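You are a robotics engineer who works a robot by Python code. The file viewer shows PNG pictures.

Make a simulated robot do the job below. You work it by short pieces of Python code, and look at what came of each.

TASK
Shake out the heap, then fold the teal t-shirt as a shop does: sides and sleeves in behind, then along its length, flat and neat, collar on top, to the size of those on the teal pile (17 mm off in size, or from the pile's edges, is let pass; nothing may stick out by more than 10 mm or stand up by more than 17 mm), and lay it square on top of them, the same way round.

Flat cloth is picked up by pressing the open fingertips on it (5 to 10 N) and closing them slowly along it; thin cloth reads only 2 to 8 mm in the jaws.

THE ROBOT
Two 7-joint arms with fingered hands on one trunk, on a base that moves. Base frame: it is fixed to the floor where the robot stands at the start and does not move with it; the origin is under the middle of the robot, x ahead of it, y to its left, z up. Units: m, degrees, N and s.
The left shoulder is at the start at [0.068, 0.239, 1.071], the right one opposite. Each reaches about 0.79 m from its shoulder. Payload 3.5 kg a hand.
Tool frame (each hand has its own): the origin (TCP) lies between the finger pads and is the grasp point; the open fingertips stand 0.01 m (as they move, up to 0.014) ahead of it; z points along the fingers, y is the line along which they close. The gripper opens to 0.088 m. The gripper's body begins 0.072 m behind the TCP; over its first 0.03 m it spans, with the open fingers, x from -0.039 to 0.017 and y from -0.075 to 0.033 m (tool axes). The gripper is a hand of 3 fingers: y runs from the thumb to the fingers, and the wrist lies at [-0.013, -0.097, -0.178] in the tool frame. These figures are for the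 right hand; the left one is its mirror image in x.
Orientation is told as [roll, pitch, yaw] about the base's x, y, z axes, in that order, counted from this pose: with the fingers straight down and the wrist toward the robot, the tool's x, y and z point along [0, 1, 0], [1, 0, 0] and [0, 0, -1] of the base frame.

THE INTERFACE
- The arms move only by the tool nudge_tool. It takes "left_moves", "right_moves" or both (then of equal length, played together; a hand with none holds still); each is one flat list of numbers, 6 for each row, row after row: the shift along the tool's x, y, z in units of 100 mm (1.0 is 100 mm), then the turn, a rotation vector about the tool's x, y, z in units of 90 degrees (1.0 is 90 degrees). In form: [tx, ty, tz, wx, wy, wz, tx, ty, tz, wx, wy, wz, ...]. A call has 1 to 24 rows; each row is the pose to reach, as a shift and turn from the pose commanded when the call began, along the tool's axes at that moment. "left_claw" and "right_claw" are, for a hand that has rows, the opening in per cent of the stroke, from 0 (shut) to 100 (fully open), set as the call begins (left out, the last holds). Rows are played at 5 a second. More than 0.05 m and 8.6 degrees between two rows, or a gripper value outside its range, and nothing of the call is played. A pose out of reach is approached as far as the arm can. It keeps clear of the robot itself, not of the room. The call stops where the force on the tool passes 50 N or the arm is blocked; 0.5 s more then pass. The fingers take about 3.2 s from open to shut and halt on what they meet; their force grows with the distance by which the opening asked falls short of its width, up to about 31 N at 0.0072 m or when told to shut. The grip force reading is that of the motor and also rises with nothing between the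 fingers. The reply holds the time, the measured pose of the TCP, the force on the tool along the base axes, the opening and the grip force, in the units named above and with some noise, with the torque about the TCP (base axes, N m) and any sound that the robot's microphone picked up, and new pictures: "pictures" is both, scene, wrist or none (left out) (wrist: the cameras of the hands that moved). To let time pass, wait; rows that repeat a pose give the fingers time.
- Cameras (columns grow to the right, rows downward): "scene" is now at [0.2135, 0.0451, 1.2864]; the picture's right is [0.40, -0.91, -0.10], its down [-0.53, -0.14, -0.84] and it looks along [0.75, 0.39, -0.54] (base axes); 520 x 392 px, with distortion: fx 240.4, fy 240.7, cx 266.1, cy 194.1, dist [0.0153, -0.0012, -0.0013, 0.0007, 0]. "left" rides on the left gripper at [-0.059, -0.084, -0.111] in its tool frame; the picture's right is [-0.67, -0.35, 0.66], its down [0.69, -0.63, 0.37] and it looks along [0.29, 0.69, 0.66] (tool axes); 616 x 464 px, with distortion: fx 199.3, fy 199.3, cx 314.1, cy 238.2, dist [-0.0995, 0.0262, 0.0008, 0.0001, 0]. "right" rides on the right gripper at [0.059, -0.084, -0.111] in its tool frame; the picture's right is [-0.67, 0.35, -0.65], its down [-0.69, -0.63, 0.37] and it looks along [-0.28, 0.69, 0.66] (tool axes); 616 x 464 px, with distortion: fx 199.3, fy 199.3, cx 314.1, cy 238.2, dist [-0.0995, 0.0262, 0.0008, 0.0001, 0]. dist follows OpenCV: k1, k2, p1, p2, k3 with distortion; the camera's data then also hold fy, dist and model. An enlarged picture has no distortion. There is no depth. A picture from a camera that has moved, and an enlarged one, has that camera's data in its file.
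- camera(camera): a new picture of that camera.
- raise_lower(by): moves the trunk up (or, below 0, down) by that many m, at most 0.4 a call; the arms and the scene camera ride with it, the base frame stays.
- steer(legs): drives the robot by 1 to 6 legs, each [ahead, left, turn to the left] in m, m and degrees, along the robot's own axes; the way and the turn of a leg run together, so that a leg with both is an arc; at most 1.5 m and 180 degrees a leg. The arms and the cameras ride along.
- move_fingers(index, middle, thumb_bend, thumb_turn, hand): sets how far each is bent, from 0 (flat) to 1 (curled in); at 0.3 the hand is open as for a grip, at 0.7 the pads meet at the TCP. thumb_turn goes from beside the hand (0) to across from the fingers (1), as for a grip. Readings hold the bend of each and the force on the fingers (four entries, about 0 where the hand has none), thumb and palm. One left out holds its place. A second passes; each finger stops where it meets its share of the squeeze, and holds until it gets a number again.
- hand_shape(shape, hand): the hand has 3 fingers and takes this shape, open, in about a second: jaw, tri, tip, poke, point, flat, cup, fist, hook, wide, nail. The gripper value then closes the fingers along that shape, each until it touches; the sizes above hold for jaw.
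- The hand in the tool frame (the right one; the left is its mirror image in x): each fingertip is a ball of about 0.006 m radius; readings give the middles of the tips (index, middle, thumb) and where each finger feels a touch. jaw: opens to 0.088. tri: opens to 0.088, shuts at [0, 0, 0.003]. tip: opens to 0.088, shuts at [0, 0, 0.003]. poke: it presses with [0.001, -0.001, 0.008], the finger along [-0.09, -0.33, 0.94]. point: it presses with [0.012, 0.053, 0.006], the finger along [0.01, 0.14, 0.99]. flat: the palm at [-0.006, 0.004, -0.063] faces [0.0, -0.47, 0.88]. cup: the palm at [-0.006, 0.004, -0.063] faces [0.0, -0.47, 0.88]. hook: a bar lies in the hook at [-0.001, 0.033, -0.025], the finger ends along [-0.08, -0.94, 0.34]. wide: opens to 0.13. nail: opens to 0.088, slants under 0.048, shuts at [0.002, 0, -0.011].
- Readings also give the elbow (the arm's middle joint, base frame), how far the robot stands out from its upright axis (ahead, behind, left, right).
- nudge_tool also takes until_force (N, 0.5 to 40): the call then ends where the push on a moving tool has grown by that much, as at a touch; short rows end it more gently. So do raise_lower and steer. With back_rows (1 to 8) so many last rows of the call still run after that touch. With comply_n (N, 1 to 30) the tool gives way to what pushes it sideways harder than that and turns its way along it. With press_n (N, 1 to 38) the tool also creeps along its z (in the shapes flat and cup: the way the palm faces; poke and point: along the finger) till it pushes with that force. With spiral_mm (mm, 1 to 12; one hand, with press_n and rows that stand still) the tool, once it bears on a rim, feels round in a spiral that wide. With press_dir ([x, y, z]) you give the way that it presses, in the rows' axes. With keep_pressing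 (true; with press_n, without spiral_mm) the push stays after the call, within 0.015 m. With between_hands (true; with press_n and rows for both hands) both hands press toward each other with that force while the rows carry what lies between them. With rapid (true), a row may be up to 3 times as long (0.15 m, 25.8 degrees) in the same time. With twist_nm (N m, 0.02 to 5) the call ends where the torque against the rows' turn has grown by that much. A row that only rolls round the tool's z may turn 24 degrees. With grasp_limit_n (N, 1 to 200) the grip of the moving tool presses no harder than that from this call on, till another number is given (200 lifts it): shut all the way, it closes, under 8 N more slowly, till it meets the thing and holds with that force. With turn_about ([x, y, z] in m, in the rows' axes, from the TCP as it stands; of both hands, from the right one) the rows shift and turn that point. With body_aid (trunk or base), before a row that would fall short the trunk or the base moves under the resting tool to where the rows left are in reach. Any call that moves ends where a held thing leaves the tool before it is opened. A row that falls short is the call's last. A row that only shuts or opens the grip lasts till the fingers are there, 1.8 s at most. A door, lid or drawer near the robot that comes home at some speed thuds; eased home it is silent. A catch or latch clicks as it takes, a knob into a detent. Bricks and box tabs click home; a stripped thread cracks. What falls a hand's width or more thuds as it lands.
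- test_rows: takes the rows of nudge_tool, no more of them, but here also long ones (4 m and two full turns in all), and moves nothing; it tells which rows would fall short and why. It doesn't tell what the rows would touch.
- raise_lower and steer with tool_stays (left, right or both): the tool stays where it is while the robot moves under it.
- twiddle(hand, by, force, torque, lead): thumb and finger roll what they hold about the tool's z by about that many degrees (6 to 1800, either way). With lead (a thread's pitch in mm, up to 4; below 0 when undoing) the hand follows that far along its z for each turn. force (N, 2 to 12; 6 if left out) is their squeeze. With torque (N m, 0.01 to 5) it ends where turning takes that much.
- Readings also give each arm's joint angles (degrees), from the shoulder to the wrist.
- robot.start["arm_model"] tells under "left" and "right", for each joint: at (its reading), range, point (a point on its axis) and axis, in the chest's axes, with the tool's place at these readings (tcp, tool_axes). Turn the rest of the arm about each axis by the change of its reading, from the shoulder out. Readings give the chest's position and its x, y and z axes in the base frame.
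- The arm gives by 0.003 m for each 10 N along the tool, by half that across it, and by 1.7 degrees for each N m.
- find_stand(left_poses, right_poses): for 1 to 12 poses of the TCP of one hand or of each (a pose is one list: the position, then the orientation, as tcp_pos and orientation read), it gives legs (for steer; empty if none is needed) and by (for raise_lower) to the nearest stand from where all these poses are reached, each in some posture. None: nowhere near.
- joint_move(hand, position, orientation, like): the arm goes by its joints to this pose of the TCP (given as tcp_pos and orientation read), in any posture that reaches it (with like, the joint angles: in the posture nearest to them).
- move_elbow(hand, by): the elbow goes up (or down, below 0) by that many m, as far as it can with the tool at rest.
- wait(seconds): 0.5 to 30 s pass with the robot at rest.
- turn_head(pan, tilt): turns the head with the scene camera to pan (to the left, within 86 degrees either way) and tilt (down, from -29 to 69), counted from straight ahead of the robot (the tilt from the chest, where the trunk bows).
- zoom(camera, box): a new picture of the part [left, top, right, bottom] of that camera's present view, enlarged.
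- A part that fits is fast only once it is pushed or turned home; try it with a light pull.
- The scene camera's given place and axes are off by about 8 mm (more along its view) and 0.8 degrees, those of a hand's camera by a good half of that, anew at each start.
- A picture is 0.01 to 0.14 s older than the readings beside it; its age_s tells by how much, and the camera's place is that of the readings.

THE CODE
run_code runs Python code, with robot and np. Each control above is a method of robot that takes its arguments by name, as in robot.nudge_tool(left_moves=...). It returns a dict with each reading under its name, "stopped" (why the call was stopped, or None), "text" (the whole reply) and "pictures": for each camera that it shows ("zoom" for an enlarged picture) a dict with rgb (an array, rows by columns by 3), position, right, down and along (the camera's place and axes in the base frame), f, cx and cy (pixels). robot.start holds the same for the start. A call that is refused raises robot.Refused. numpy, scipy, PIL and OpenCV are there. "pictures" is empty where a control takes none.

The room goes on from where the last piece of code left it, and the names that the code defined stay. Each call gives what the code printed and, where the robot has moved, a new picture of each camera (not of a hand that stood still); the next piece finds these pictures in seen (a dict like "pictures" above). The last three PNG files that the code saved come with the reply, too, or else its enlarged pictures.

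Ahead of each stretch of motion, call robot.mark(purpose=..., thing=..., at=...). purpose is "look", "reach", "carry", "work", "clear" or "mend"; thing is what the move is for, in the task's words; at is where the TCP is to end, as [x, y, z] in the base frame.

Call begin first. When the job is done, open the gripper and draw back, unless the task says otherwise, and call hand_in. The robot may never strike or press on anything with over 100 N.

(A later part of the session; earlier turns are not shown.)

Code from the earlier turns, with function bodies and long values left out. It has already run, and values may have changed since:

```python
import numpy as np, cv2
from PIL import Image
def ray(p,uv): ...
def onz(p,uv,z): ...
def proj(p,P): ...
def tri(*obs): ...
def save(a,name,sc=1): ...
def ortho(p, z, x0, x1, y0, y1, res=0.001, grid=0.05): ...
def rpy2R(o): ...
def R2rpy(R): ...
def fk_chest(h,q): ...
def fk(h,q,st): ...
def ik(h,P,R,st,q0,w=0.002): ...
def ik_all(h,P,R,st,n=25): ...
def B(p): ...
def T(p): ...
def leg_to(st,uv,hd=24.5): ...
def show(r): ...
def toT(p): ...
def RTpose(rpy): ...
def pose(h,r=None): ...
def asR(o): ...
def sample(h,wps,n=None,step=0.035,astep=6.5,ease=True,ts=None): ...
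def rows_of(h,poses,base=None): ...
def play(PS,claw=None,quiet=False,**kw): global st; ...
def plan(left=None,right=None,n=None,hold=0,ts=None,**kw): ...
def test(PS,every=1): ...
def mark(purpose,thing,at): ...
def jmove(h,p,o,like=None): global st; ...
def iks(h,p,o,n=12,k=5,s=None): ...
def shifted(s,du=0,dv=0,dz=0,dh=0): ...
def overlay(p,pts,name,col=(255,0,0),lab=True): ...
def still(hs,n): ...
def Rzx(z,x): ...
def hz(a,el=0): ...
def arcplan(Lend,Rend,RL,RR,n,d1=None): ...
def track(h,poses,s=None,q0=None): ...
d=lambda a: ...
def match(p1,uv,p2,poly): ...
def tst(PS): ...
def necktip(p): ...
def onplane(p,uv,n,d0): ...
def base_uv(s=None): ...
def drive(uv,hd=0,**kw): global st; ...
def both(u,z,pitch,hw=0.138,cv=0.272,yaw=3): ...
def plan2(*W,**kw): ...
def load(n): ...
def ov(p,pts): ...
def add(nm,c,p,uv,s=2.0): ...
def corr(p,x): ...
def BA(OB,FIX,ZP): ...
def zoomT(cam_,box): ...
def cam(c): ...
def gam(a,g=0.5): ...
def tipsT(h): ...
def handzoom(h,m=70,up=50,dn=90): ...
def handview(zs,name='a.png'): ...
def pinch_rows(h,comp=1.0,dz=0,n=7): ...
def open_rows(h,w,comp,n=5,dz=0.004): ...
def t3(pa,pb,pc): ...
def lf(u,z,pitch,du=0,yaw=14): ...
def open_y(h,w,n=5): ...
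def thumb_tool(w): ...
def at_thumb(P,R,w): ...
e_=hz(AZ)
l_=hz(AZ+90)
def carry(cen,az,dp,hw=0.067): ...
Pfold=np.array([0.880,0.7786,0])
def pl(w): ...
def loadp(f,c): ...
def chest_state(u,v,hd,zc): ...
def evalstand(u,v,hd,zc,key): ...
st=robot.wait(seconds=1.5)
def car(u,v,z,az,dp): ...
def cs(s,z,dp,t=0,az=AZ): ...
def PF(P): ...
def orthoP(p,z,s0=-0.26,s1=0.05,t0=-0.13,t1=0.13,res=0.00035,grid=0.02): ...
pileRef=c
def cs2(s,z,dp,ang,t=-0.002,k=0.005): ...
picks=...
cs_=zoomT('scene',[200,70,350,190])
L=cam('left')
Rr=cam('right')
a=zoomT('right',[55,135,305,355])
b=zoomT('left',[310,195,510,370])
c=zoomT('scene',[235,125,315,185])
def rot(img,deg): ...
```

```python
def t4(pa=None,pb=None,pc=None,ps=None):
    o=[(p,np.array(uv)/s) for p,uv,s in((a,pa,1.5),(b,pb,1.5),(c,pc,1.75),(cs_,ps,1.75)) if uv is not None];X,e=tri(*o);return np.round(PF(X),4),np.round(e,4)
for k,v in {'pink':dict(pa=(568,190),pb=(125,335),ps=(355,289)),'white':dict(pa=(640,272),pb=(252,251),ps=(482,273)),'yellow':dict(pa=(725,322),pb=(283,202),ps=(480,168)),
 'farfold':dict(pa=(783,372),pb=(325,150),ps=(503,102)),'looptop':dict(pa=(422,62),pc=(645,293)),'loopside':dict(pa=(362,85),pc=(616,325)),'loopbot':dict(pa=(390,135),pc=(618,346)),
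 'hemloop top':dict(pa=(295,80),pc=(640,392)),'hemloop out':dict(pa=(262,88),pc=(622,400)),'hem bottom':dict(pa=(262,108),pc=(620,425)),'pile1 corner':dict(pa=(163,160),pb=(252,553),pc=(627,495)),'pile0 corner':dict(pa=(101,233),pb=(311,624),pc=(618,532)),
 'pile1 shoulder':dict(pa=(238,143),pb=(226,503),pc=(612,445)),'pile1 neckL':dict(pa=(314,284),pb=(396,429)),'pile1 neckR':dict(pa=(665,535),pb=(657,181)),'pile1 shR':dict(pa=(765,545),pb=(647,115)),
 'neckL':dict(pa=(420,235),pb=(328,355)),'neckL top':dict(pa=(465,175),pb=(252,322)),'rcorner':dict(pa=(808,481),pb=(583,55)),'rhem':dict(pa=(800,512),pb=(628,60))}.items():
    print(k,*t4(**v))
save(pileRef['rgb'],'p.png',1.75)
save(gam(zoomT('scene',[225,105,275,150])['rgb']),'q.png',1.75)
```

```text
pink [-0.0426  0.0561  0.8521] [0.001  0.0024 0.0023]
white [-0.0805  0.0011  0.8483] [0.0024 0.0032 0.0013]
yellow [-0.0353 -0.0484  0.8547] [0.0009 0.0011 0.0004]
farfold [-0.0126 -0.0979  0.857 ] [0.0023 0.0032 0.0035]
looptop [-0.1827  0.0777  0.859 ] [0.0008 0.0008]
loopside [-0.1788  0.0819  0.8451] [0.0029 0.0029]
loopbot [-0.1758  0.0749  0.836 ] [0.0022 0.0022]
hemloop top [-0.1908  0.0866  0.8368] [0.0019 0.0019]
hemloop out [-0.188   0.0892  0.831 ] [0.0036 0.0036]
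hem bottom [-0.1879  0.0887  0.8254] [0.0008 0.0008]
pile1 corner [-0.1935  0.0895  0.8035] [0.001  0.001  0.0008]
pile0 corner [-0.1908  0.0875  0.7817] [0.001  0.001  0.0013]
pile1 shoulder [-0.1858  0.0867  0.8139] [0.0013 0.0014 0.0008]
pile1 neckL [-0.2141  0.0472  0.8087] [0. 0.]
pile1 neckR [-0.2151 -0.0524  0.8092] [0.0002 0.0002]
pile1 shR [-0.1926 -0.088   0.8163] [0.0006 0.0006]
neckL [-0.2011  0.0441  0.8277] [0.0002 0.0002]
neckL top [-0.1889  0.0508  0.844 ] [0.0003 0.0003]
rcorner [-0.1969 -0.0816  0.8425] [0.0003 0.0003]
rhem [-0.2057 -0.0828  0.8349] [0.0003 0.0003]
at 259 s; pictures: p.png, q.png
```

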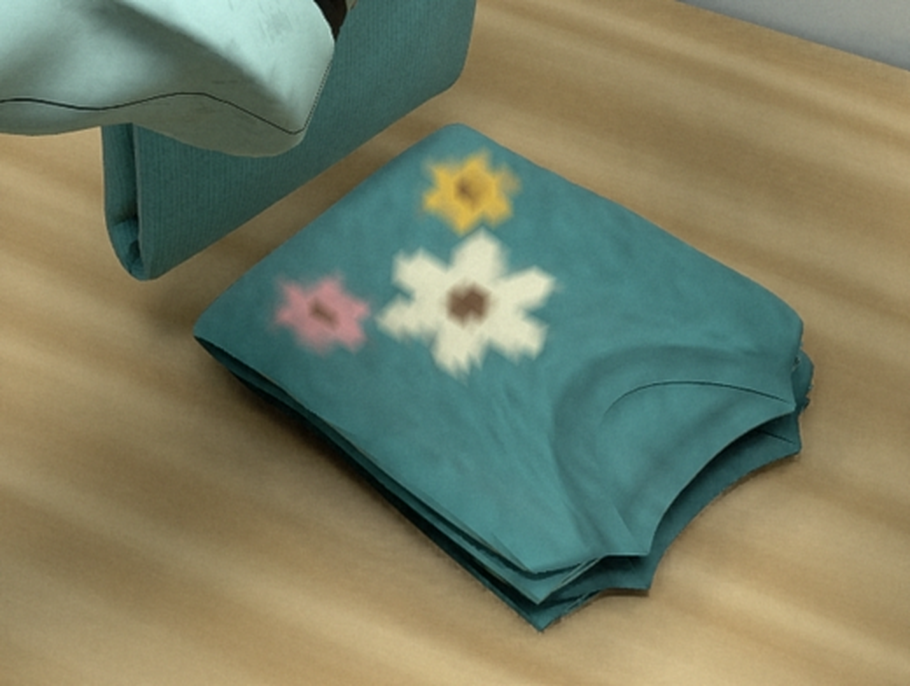

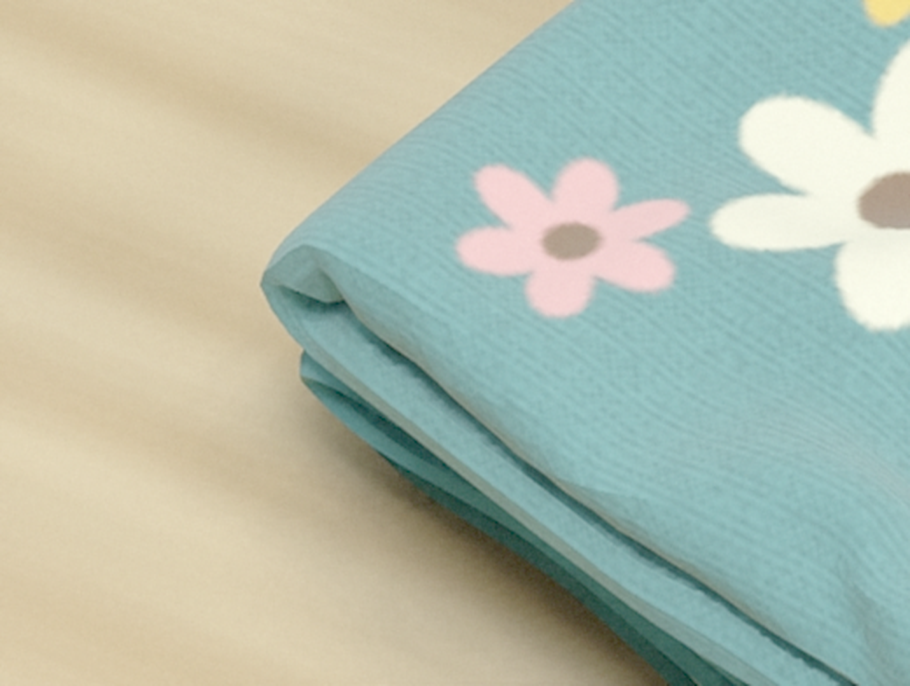

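```python
fT=np.array([0,0.882,0.471]);nT=np.array([0,-0.471,0.882]);xT=np.array([1.,0,0])
def flatR(az,d=0,roll=0):
    az=np.radians(az);d=np.radians(d)
    F=np.array([np.cos(az)*np.cos(d),np.sin(az)*np.cos(d),-np.sin(d)]);N=np.array([-np.cos(az)*np.sin(d),-np.sin(az)*np.sin(d),-np.cos(d)])
    X=np.cross(F,N);r=np.radians(roll);X,N=X*np.cos(r)+N*np.sin(r),N*np.cos(r)-X*np.sin(r)
    return np.stack([X,F,N],1)@np.stack([xT,fT,nT],1).T
padT=np.array([0,0.086,-0.0105])
def flatP(s,t,z,az,d=0,roll=0):
    R=flatR(az,d,roll);return (Pfold+s*e_+t*l_+[0,0,z]-R@padT,R)
print(st['text'])
```

```text
clock: 259.5
left_tcp_pos: [0.4291, 0.8323, 0.8738]
left_orientation: [-8.1, -53.4, 74.1]
left_force: [-2.9, -0.6, -1.3]
left_torque: [0.06, 0.11, -0.31]
left_grip_width: 0.0302
left_grip_force: 0.0
left_shape: jaw
left_bend: [0.57, 0.57, 0.56, 1.0]
left_finger forces: [0.0, 0.1, 0.1, 0.1, 0.0, 0.1]
left_fingertips: [[-0.0043, 0.0198, 0.0032], [0.0094, 0.0202, 0.0031], [0.0005, -0.0222, 0.0017]]
left_joint angles: [56.4, -7.3, -83.3, 67.2, 10.6, -134.6, 156.7]
left_elbow: [0.107, 0.807, 0.978]
right_tcp_pos: [0.5847, 0.8423, 0.8729]
right_orientation: [-0.8, -51.8, 96.7]
right_force: [-1.6, 3.2, 0.2]
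right_torque: [-0.36, 0.28, -0.14]
right_grip_width: 0.0283
right_grip_force: 0.1
right_shape: jaw
right_bend: [0.58, 0.58, 0.57, 1.0]
right_finger forces: [0.0, 0.0, 0.0, 0.0, 0.1, 0.1]
right_fingertips: [[0.0052, 0.0199, 0.0026], [-0.0089, 0.0202, 0.0028], [0.0, -0.0197, 0.0021]]
right_joint angles: [23.8, 21.4, 4.0, 75.2, 119.4, -55.8, -69.3]
right_elbow: [0.418, 0.436, 0.916]
left joints allow a turn about the tool's z of: [120.0, -10.0]
right joints allow a turn about the tool's z of: [30.0, -360.0]
trunk travel left (down, up): [-0.254, 0.201]
robot x, y, heading: [0.0474, 0.5207, 50.5]
stands out: [0.62, 0.26, 0.31, 0.42]
chest position: [0.0514, 0.5243, 1.1774]
chest axes: [[0.6329, 0.7663, -0.1105], [-0.771, 0.6369, 0.0016], [0.0716, 0.0842, 0.9939]]
head pan, tilt: [0.0, 54.9]
at 259 s; pictures: none, as the robot has not moved
```

```python
for nm,args in {'corner60':(-0.135,0.066,0.85,60,8),'corner45':(-0.15,0.06,0.85,45,8),'corner30':(-0.15,0.05,0.85,30,10),'nearfold':(-0.012,0.06,0.845,30,10),'nearfold0':(-0.015,0.02,0.845,0,10),'mid':(-0.015,0.0,0.845,10,10),'far':(-0.015,-0.085,0.845,10,10),'far0':(-0.015,-0.085,0.845,-5,8)}.items():
    w=flatP(*args);print(nm,w[0].round(3),R2rpy(w[1]).round(0));print('  ',tst(plan(left=[w])));iks('left',w[0],w[1],k=2)
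for nm,args in {'far':(-0.01,-0.07,0.845,60,10),'far2':(-0.01,-0.07,0.845,75,15),'mid':(-0.01,0.0,0.845,65,10)}.items():
    w=flatP(*args);print('R',nm,w[0].round(3),R2rpy(w[1]).round(0));print('  ',tst(plan(right=[w])));iks('right',w[0],w[1],k=2)
```

```text
corner60 [0.742 0.599 0.811] [  0. -20.  60.]
   every row is in reach
   2 [ 106.  -21. -138.   54. -122.   87.  -65.] [0.5  0.6  1.15]
   1 [  44.  -22.  -40.   54.  -10. -112.  126.] [0.41 0.62 0.96]
corner45 [0.728 0.596 0.811] [ -0. -20.  45.]
   every row is in reach
   19 [  49.   -4.  -64.   73.   18. -117.  130.] [0.41 0.7  0.96]
   14 [ 104.   -9. -127.   73. -150.   91.  -63.] [0.51 0.65 1.16]
corner30 [0.724 0.608 0.813] [  0. -18.  30.]
   every row is in reach
   33 [  56.   10.  -75.   87.   28. -106.  125.] [0.42 0.78 0.99]
   3 [ 120.  -15. -144.   85. -140.   62.  -36.] [0.51 0.61 1.22]
nearfold [0.751 0.744 0.808] [  0. -18.  30.]
   every row is in reach
   41 [ 43.  18. -51.  85.  13. -82.  94.] [0.36 0.82 0.95]
   16 [ 27.  -7. -19.  84. -11. -68.  56.] [0.33 0.69 0.9 ]
nearfold0 [0.778 0.769 0.808] [  0. -18.   0.]
   every row is in reach
   57 [ 56.  34. -66.  79.  27. -39.  67.] [0.38 0.89 1.03]
   49 [ 76.  37. -98.  79.  14. -34. 106.] [0.42 0.9  1.11]
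mid [0.799 0.751 0.808] [  0. -18.  10.]
   every row is in reach
   33 [ 40.  10. -30.  74.  15. -54.  44.] [0.37 0.78 0.94]
far [0.881 0.728 0.808] [  0. -18.  10.]
   every row is in reach
   30 [ 67.   7. -61.  39.  23. -36.  66.] [0.47 0.77 1.04]
   30 [ 66.   7. -58.  39.  22. -36.  64.] [0.46 0.77 1.03]
far0 [0.881 0.748 0.806] [  0. -20.  -5.]
   every row is in reach
   27 [ 61.   4. -30.  33.  49. -26.  -4.] [0.45 0.76 1.02]
   27 [ 61.   4. -30.  33.  48. -26.  -4.] [0.45 0.76 1.02]
R far [0.906 0.682 0.808] [ -0. -18.  60.]
   every row is in reach
   45 [ 75.  28. -93.  47.  89.  -7.   8.] [0.7  0.34 1.09]
   45 [  78.   28. -101.   47.   98.   -2.    5.] [0.7  0.35 1.1 ]
R far2 [0.924 0.672 0.815] [  0. -13.  75.]
   right hand would fall short: row 8 (row 8: the arm is stretched; short by 0.003 m and 1.0 degrees; the last pose is in reach with the trunk moved by -0.1 m; with body_aid
R mid [0.844 0.698 0.808] [  0. -18.  65.]
   every row is in reach
   51 [ 59.  28. -62.  63.  58. -26.  19.] [0.67 0.31 1.03]
   50 [ 57.  27. -57.  63.  58. -28.  15.] [0.67 0.31 1.02]
at 259 s; pictures: scene
```

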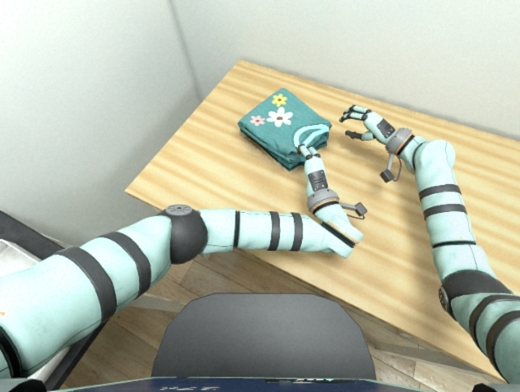

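```python
w=flatP(-0.148,0.060,0.885,45,10)
mark('reach','teal t-shirt: standing shoulder corner',w[0])
st=robot.hand_shape(shape='flat',hand='left');show(st);print(st['left_fingertips'],st['left_bend'])
tp=np.array(st['left_fingertips']);print('n',tp@nT,'f',tp@fT)
print(PF(w[0]+tp@w[1].T).round(3))
PS=plan(left=[w]);print(len(PS['left']),tst(PS))
for p,R in PS['left']: print(PF(p+tp@R.T).round(3).tolist())
```

```text
t 260.4 stopped None
left T [0.7356 0.5794 0.8737] rpyT [ -8.1 -53.4  49.6] F [-2.9  0.7 -1.3] w 0.0806 gf 0.0 ff [0.1, 0.1, 0.0, 0.0, 0.0, 0.0] q [56.4, -7.3, -83.3, 67.1, 10.6, -134.6, 156.7] elbowT [0.43 0.69 0.98]
right T [0.8813 0.5243 0.8728] rpyT [ -0.8 -51.9  72.2] F [-0.2  3.6  0.1] w 0.0283 gf 0.1 ff [0.1, 0.1, 0.0, 0.0, 0.0, 0.0] q [23.8, 21.3, 4.0, 75.2, 119.5, -55.9, -69.3] elbowT [0.56 0.22 0.92]
chestT [0.2641 0.4559 1.1774] tilt 6.3 travel [-0.254, 0.201] base [0.0474, 0.5207, 50.5]
[[-0.0088, 0.0762, -0.0165], [0.009, 0.0868, -0.0144], [-0.0379, 0.0451, -0.0386]] [0.05, 0.02, 0.33, 0.1]
n [-0.0504 -0.0536 -0.0553] f [0.0594 0.0698 0.0216]
[[-0.162  0.058  0.888]
 [-0.144  0.068  0.889]
 [-0.208  0.05   0.899]]
8 every row is in reach
[[-0.2, 0.066, 0.941], [-0.183, 0.077, 0.946], [-0.247, 0.059, 0.933]]
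[[-0.195, 0.064, 0.935], [-0.178, 0.075, 0.94], [-0.242, 0.058, 0.93]]
[[-0.188, 0.062, 0.928], [-0.171, 0.073, 0.932], [-0.236, 0.056, 0.926]]
[[-0.181, 0.061, 0.919], [-0.164, 0.071, 0.923], [-0.229, 0.055, 0.92]]
[[-0.175, 0.06, 0.91], [-0.157, 0.07, 0.913], [-0.222, 0.053, 0.914]]
[[-0.17, 0.059, 0.902], [-0.152, 0.069, 0.904], [-0.217, 0.052, 0.909]]
[[-0.165, 0.058, 0.894], [-0.147, 0.068, 0.896], [-0.212, 0.051, 0.904]]
[[-0.162, 0.058, 0.888], [-0.144, 0.068, 0.889], [-0.208, 0.05, 0.899]]
at 260 s; pictures: scene, left
```

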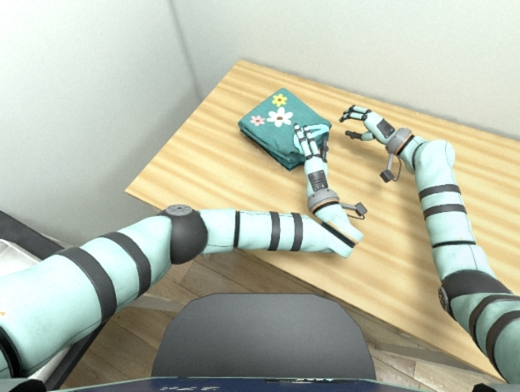

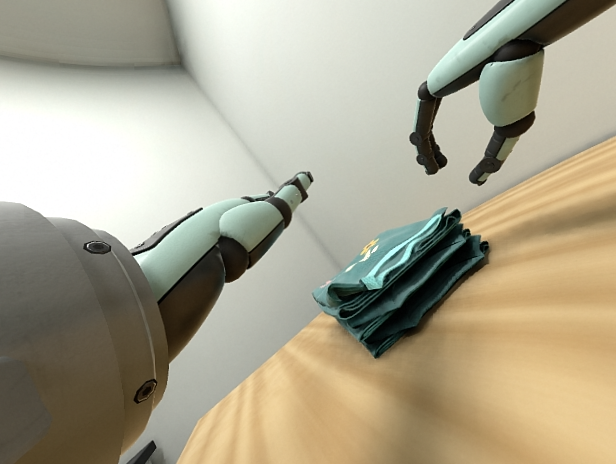

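```python
w1=flatP(-0.132,0.062,0.885,55,4);w2=flatP(-0.130,0.064,0.862,55,4)
print(PF(w2[0]+tp@w2[1].T).round(3))
PS=plan(left=[w1,w2]);print(len(PS['left']),tst(PS))
mark('reach','teal t-shirt: standing shoulder corner',w2[0])
play(PS)
print(PF(tipsT('left')).round(3))
a=zoomT('right',[55,110,305,330]);save(gam(a['rgb']),'a.png',1.5)
c=zoomT('scene',[215,80,340,180]);save(c['rgb'],'c.png',1.75)
```

```text
[[-0.144  0.06   0.863]
 [-0.128  0.073  0.866]
 [-0.189  0.045  0.871]]
8 every row is in reach
t 262.4 stopped None
left T [0.7421 0.609  0.8167] rpyT [  0.1 -24.   54.7] F [-2.8  0.7  0.1] w 0.0806 gf 0.0 ff [0.0, 0.0, 0.0, 0.0, 0.0, 0.1] q [66.4, -5.2, -80.4, 62.2, 47.2, -127.6, 157.0] elbowT [0.46 0.7  1.02]
right T [0.8815 0.5241 0.8726] rpyT [ -0.7 -51.9  72.1] F [ 0.   2.4 -0.1] w 0.0283 gf 0.0 ff [0.0, 0.0, 0.0, 0.0, 0.1, 0.0] q [23.8, 21.3, 4.0, 75.2, 119.5, -55.9, -69.3] elbowT [0.56 0.22 0.92]
chestT [0.2646 0.456  1.1774] tilt 6.4 travel [-0.254, 0.201] base [0.0474, 0.5207, 50.5]
["left joints allow a turn about the tool's z of: [120.0, -20.0]"]
[[-0.143  0.056  0.869]
 [-0.127  0.071  0.868]
 [-0.187  0.046  0.872]]
at 262 s; pictures: scene, left, a.png, c.png
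```

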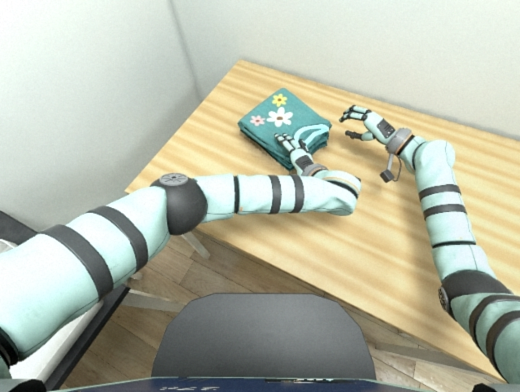

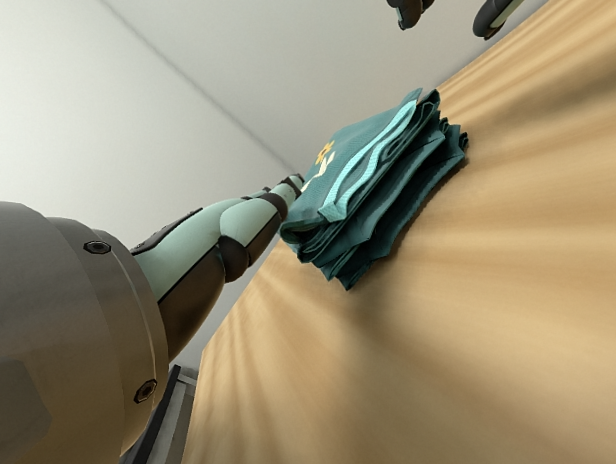

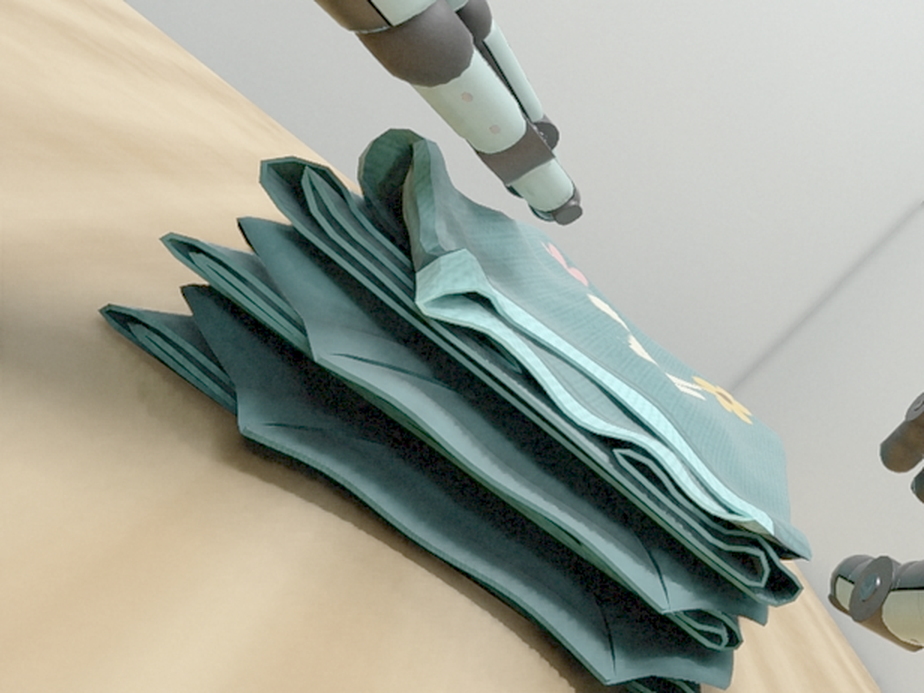

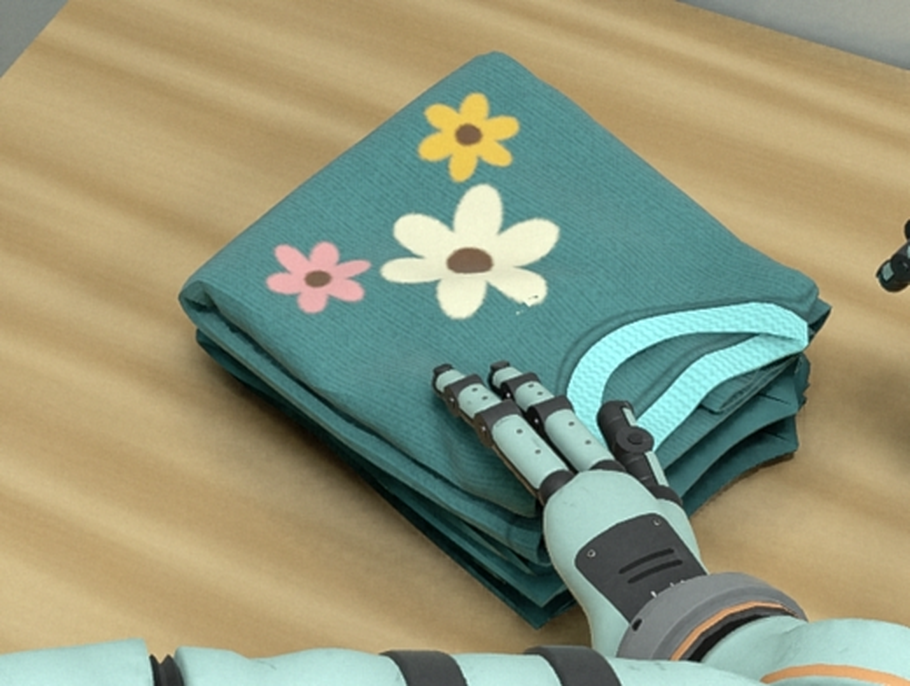

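```python
p,R=pose('left')
tg=p+[0,0,-0.028]+0.004*l_
mark('work','teal t-shirt: press the shoulder corner flat',tg)
PS={'left':[(p+(tg-p)*k/7,R) for k in range(1,8)]}
play(PS,until_force=6)
print(PF(tipsT('left')).round(3))
a=zoomT('right',[55,110,305,330]);save(gam(a['rgb']),'a.png',1.5)
c=zoomT('scene',[215,80,340,180]);save(c['rgb'],'c.png',1.75)
```

```text
t 264.3 stopped None
left T [0.7377 0.6101 0.7889] rpyT [  0.1 -24.   54.7] F [-3.1 -0.9  0.1] w 0.0806 gf 0.0 ff [0.0, 0.0, 0.1, 0.1, 0.0, 0.0] q [64.9, -6.8, -83.4, 57.6, 44.2, -122.2, 156.6] elbowT [0.46 0.69 1.01]
right T [0.8813 0.5241 0.8728] rpyT [ -0.8 -51.9  72.2] F [0.  2.4 0. ] w 0.0283 gf 0.0 ff [0.0, 0.0, 0.0, 0.0, 0.0, 0.1] q [23.8, 21.3, 4.0, 75.2, 119.5, -55.9, -69.3] elbowT [0.56 0.22 0.92]
chestT [0.2642 0.456  1.1775] tilt 6.3 travel [-0.254, 0.201] base [0.0474, 0.5207, 50.5]
["left joints allow a turn about the tool's z of: [130.0, -10.0]"]
[[-0.143  0.061  0.841]
 [-0.127  0.075  0.841]
 [-0.187  0.051  0.845]]
at 264 s; pictures: scene, left, a.png, c.png
```

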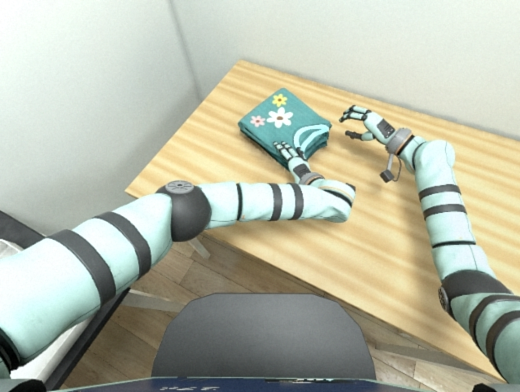

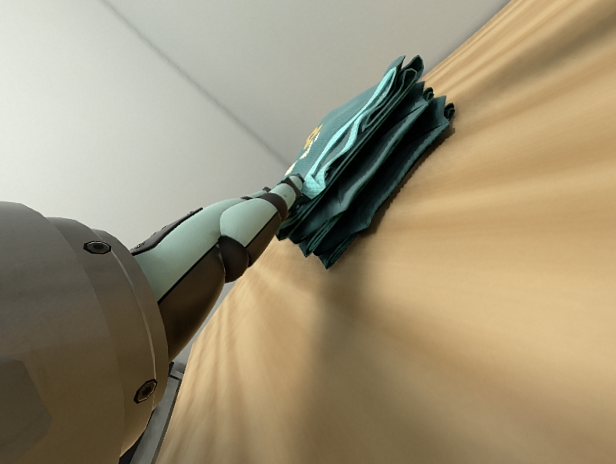

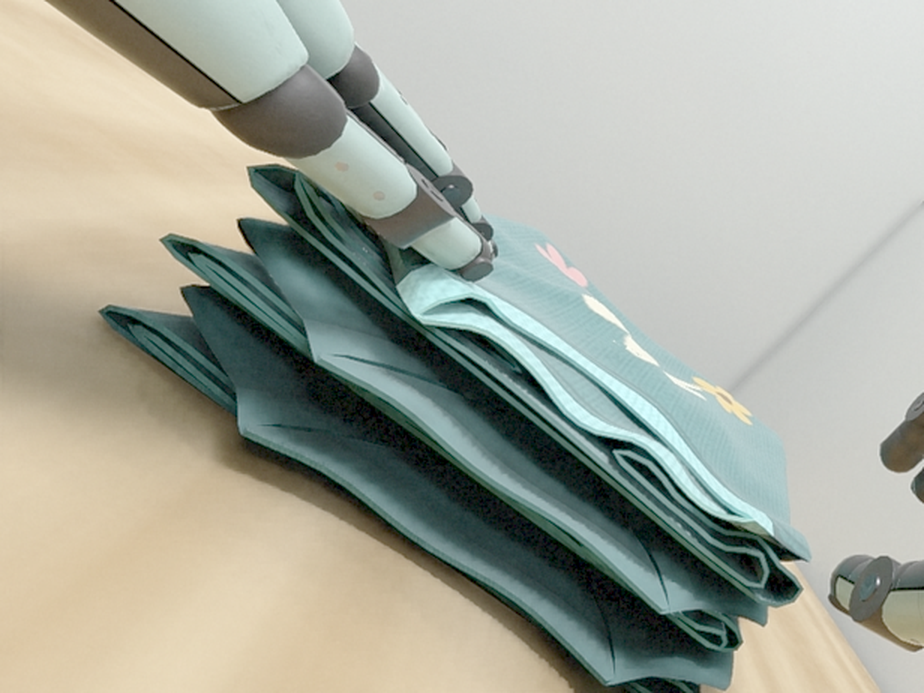

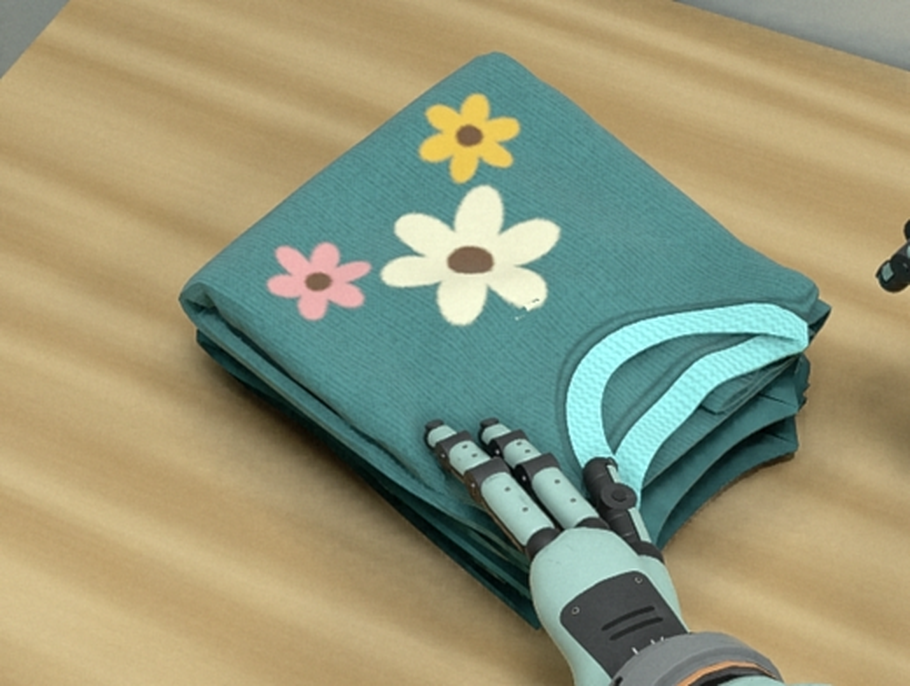

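```python
p,R=pose('left')
tg=p+[0,0,-0.009]
PS={'left':[(p+(tg-p)*k/3,R) for k in (1,2,3,3,3,3)]}
play(PS,until_force=5)
print(PF(tipsT('left')).round(3))
a=zoomT('right',[55,110,305,330]);save(gam(a['rgb']),'a0.png',1.5)
p,R=pose('left')
w1=(p+[0,0,0.03],R);w2=flatP(-0.035,0.05,0.895,25,4)
mark('reach','teal t-shirt: fold edge',w2[0])
PS=plan(left=[w1,w2],step=0.03);print(tst(PS));play(PS)
a=zoomT('right',[55,110,305,330]);save(gam(a['rgb']),'a.png',1.5)
c=zoomT('scene',[215,80,340,180]);save(c['rgb'],'c.png',1.75)
```

```text
t 266.0 stopped None
left T [0.7379 0.6098 0.7818] rpyT [  0.  -24.5  54.6] F [-1.5 -0.2  4.7] w 0.0806 gf 0.0 ff [0.0, 0.0, 0.0, 0.0, 0.0, 0.0] q [64.6, -7.7, -84.5, 55.4, 43.0, -120.2, 156.3] elbowT [0.46 0.69 1.01]
right T [0.8811 0.5243 0.8729] rpyT [ -0.8 -51.9  72.2] F [-0.1  2.5 -0.1] w 0.0283 gf 0.0 ff [0.1, 0.1, 0.0, 0.0, 0.0, 0.1] q [23.8, 21.3, 4.1, 75.1, 119.5, -55.9, -69.4] elbowT [0.56 0.22 0.92]
chestT [0.2637 0.456  1.1775] tilt 6.3 travel [-0.254, 0.201] base [0.0474, 0.5207, 50.5]
["left joints allow a turn about the tool's z of: [130.0, -10.0]"]
[[-0.143  0.061  0.835]
 [-0.128  0.075  0.836]
 [-0.188  0.051  0.838]]
every row is in reach
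t 268.2 stopped None
left T [0.7538 0.7276 0.8475] rpyT [ -0.3 -23.8  25.1] F [-3.6  0.  -0.5] w 0.0806 gf 0.1 ff [0.1, 0.1, 0.0, 0.1, 0.0, 0.0] q [77.0, 30.5, -95.1, 93.7, 32.1, -85.8, 134.5] elbowT [0.44 0.87 1.1 ]
right T [0.8815 0.5239 0.873 ] rpyT [ -0.8 -51.9  72.2] F [-1.1  1.5  1.2] w 0.0283 gf 0.1 ff [0.0, 0.0, 0.0, 0.0, 0.1, 0.1] q [23.8, 21.4, 4.1, 75.1, 119.7, -56.0, -69.4] elbowT [0.56 0.22 0.92]
chestT [0.2642 0.4568 1.1778] tilt 6.3 travel [-0.254, 0.201] base [0.0474, 0.5207, 50.5]
["left joints allow a turn about the tool's z of: [240.0, -80.0]"]
at 268 s; pictures: scene, left, a0.png, a.png, c.png
```

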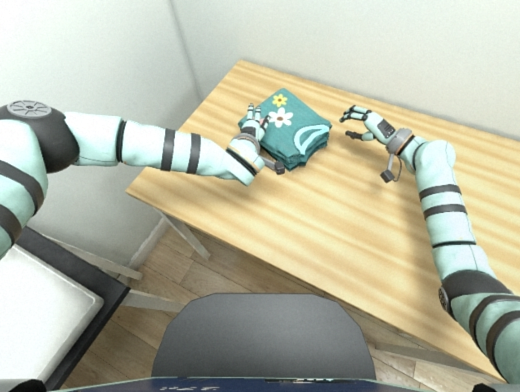

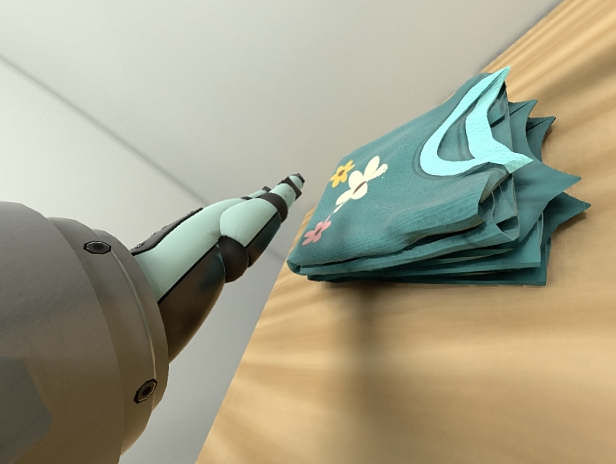

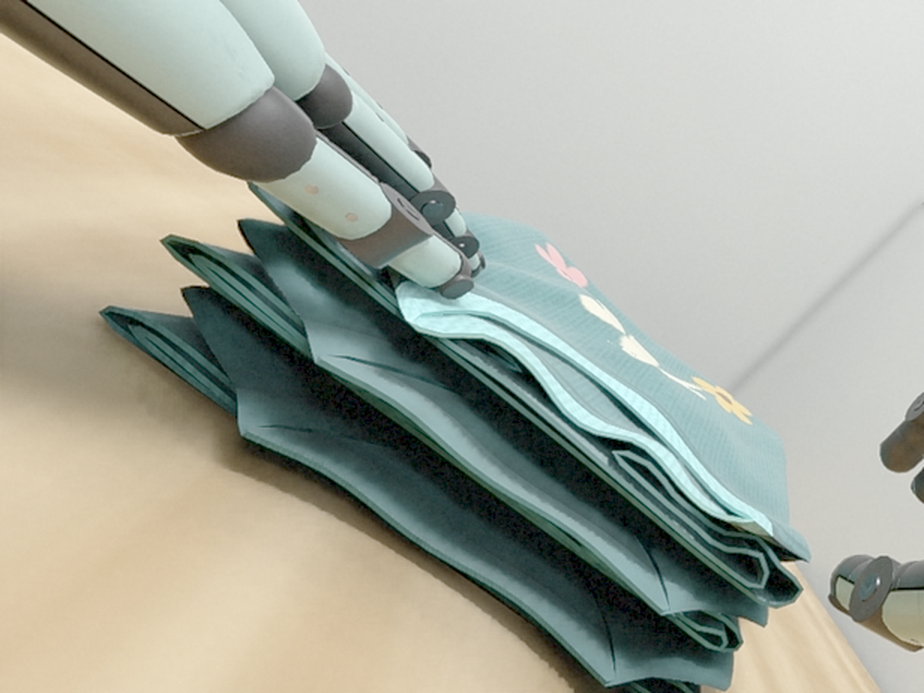

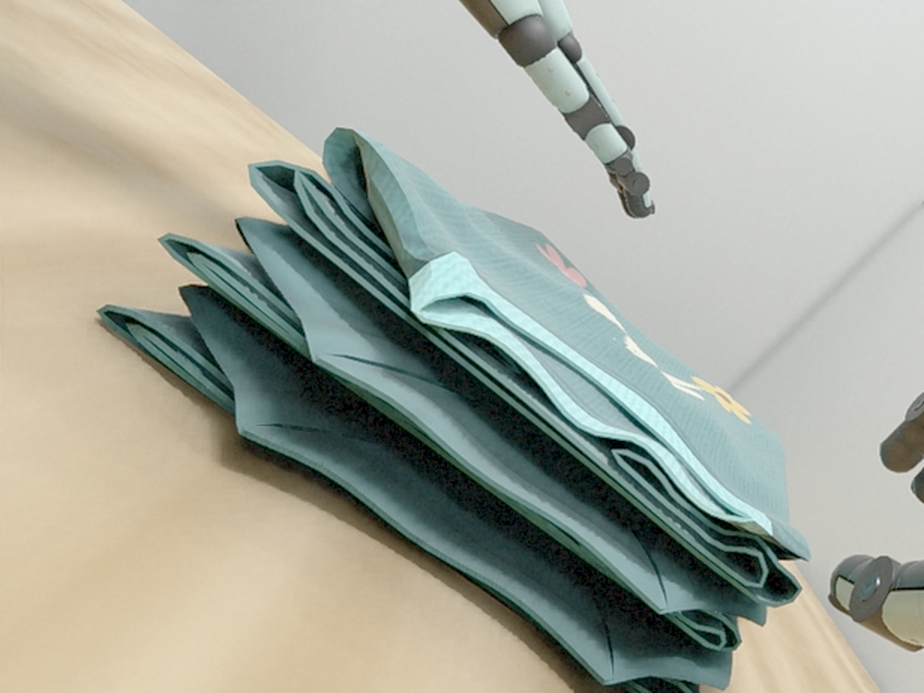

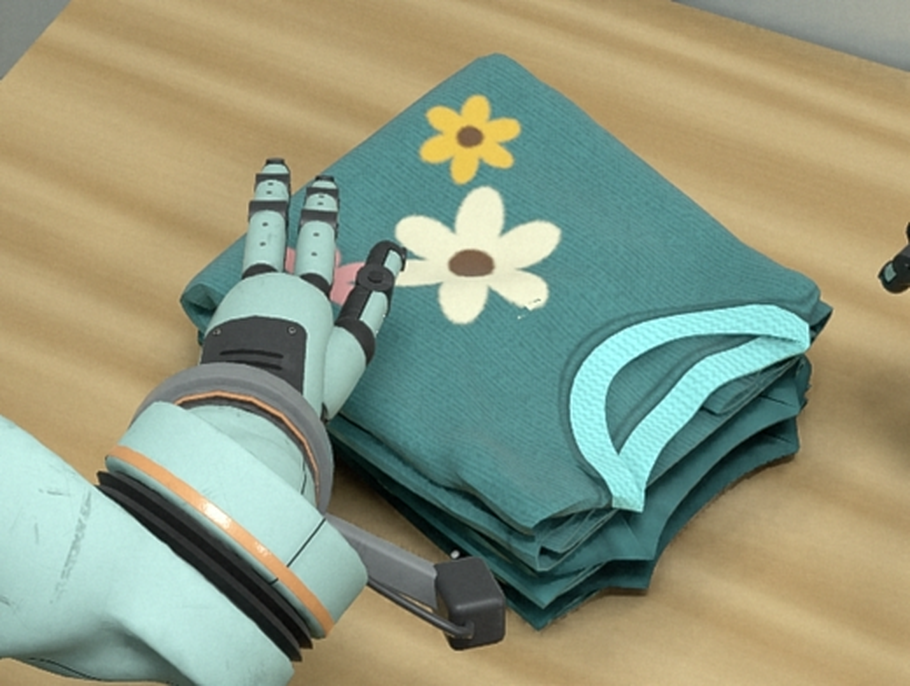

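```python
b=zoomT('left',[280,60,590,300]);save(gam(b['rgb']),'b.png',1.5)
b2=zoomT('left',[280,190,400,290]);save(gam(b2['rgb']),'b2.png',1.5)
b3=zoomT('left',[420,130,570,290]);save(gam(b3['rgb']),'b3.png',1.5)
print(t4(pa=(355,132),pc=(533,528)),t4(pa=(325,155),pc=(530,535)))
```

```text
(array([-0.1833,  0.0892,  0.848 ]), array([0.0011, 0.0011])) (array([-0.1819,  0.0887,  0.8395]), array([0.0004, 0.0004]))
at 268 s; pictures: b.png, b2.png, b3.png
```

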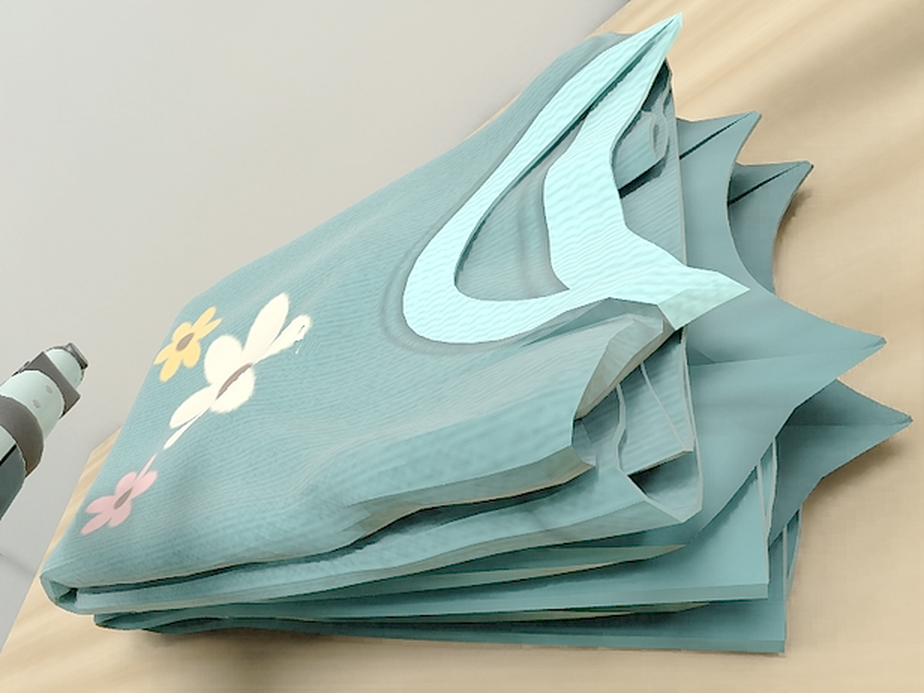

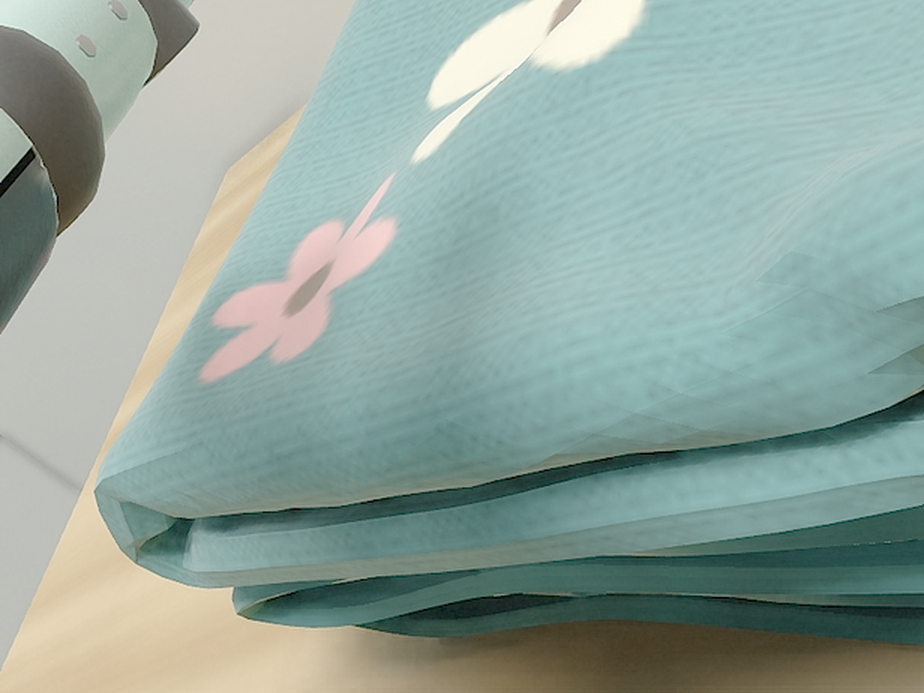

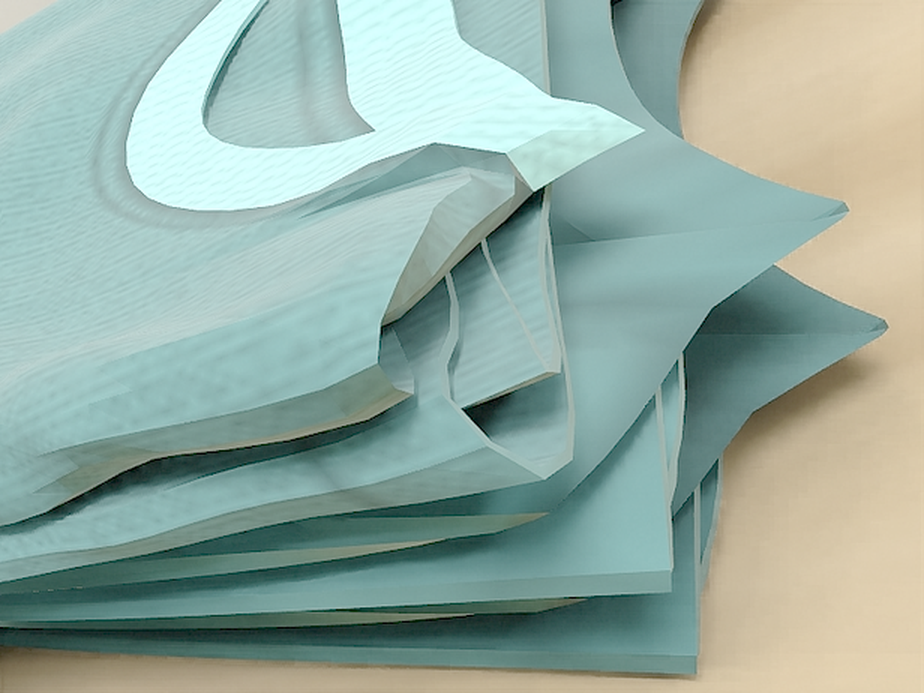

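```python
print('near fold corner',t4(pb=(42,578),pc=(181,299)), 'pile fold',t4(pb=(95,617),pc=(196,333)))
print('pink',t4(pa=(560,265),pb=(123,499)),'yellow',t4(pa=(722,399),pb=(186,342),pc=(470,136)),'white',t4(pa=(640,352),pb=(236,376),pc=(472,262)))
w1=flatP(-0.024,0.012,0.872,-5,4);w2=flatP(-0.024,0.012,0.856,-5,4)
print(PF(w2[0]+tp@w2[1].T).round(3))
mark('work','teal t-shirt: pat the fold flat',w2[0]+[0,0,-0.02])
PS=plan(left=[w1,w2],step=0.03);print(tst(PS));play(PS,quiet=True)
p,R=pose('left');tg=p+[0,0,-0.022]
play({'left':[(p+(tg-p)*k/5,R) for k in (1,2,3,4,5,5,5)]},until_force=5)
print(PF(tipsT('left')).round(3))
a=zoomT('right',[55,110,305,330]);save(gam(a['rgb']),'a.png',1.5)
c=zoomT('scene',[215,80,340,180]);save(c['rgb'],'c.png',1.75)
```

```text
near fold corner (array([-0.0032,  0.0891,  0.8473]), array([0.0049, 0.0049])) pile fold (array([0.0038, 0.0827, 0.8143]), array([0.0008, 0.0008]))
pink (array([-0.0497,  0.0574,  0.8507]), array([0.0006, 0.0006])) yellow (array([-0.0374, -0.047 ,  0.8554]), array([0.001, 0.001, 0.001])) white (array([-0.0812,  0.0018,  0.8472]), array([0.0007, 0.0019, 0.0018]))
[[-0.035  0.022  0.857]
 [-0.015  0.014  0.86 ]
 [-0.07   0.053  0.865]]
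every row is in reach
t 272.2 stopped None
left T [0.7887 0.7653 0.7891] rpyT [ -0.1 -24.1  -4.6] F [-1.3 -0.5  0.2] w 0.0806 gf 0.2 ff [0.0, 0.0, 0.0, 0.0, 0.0, 0.0] q [73.6, 34.2, -100.6, 73.6, -10.5, -29.1, 123.5] elbowT [0.42 0.89 1.09]
right T [0.8815 0.5241 0.8732] rpyT [ -0.8 -51.8  72.2] F [0.  2.5 1.3] w 0.0283 gf 0.1 ff [0.0, 0.0, 0.0, 0.0, 0.0, 0.0] q [23.7, 21.5, 4.1, 75.3, 119.6, -56.0, -69.2] elbowT [0.56 0.22 0.92]
chestT [0.2643 0.4573 1.1769] tilt 6.4 travel [-0.254, 0.201] base [0.0474, 0.5207, 50.5]
["left joints allow a turn about the tool's z of: [80.0, -130.0]"]
[[-0.035  0.019  0.842]
 [-0.014  0.013  0.84 ]
 [-0.065  0.052  0.845]]
at 272 s; pictures: scene, left, a.png, c.png
```

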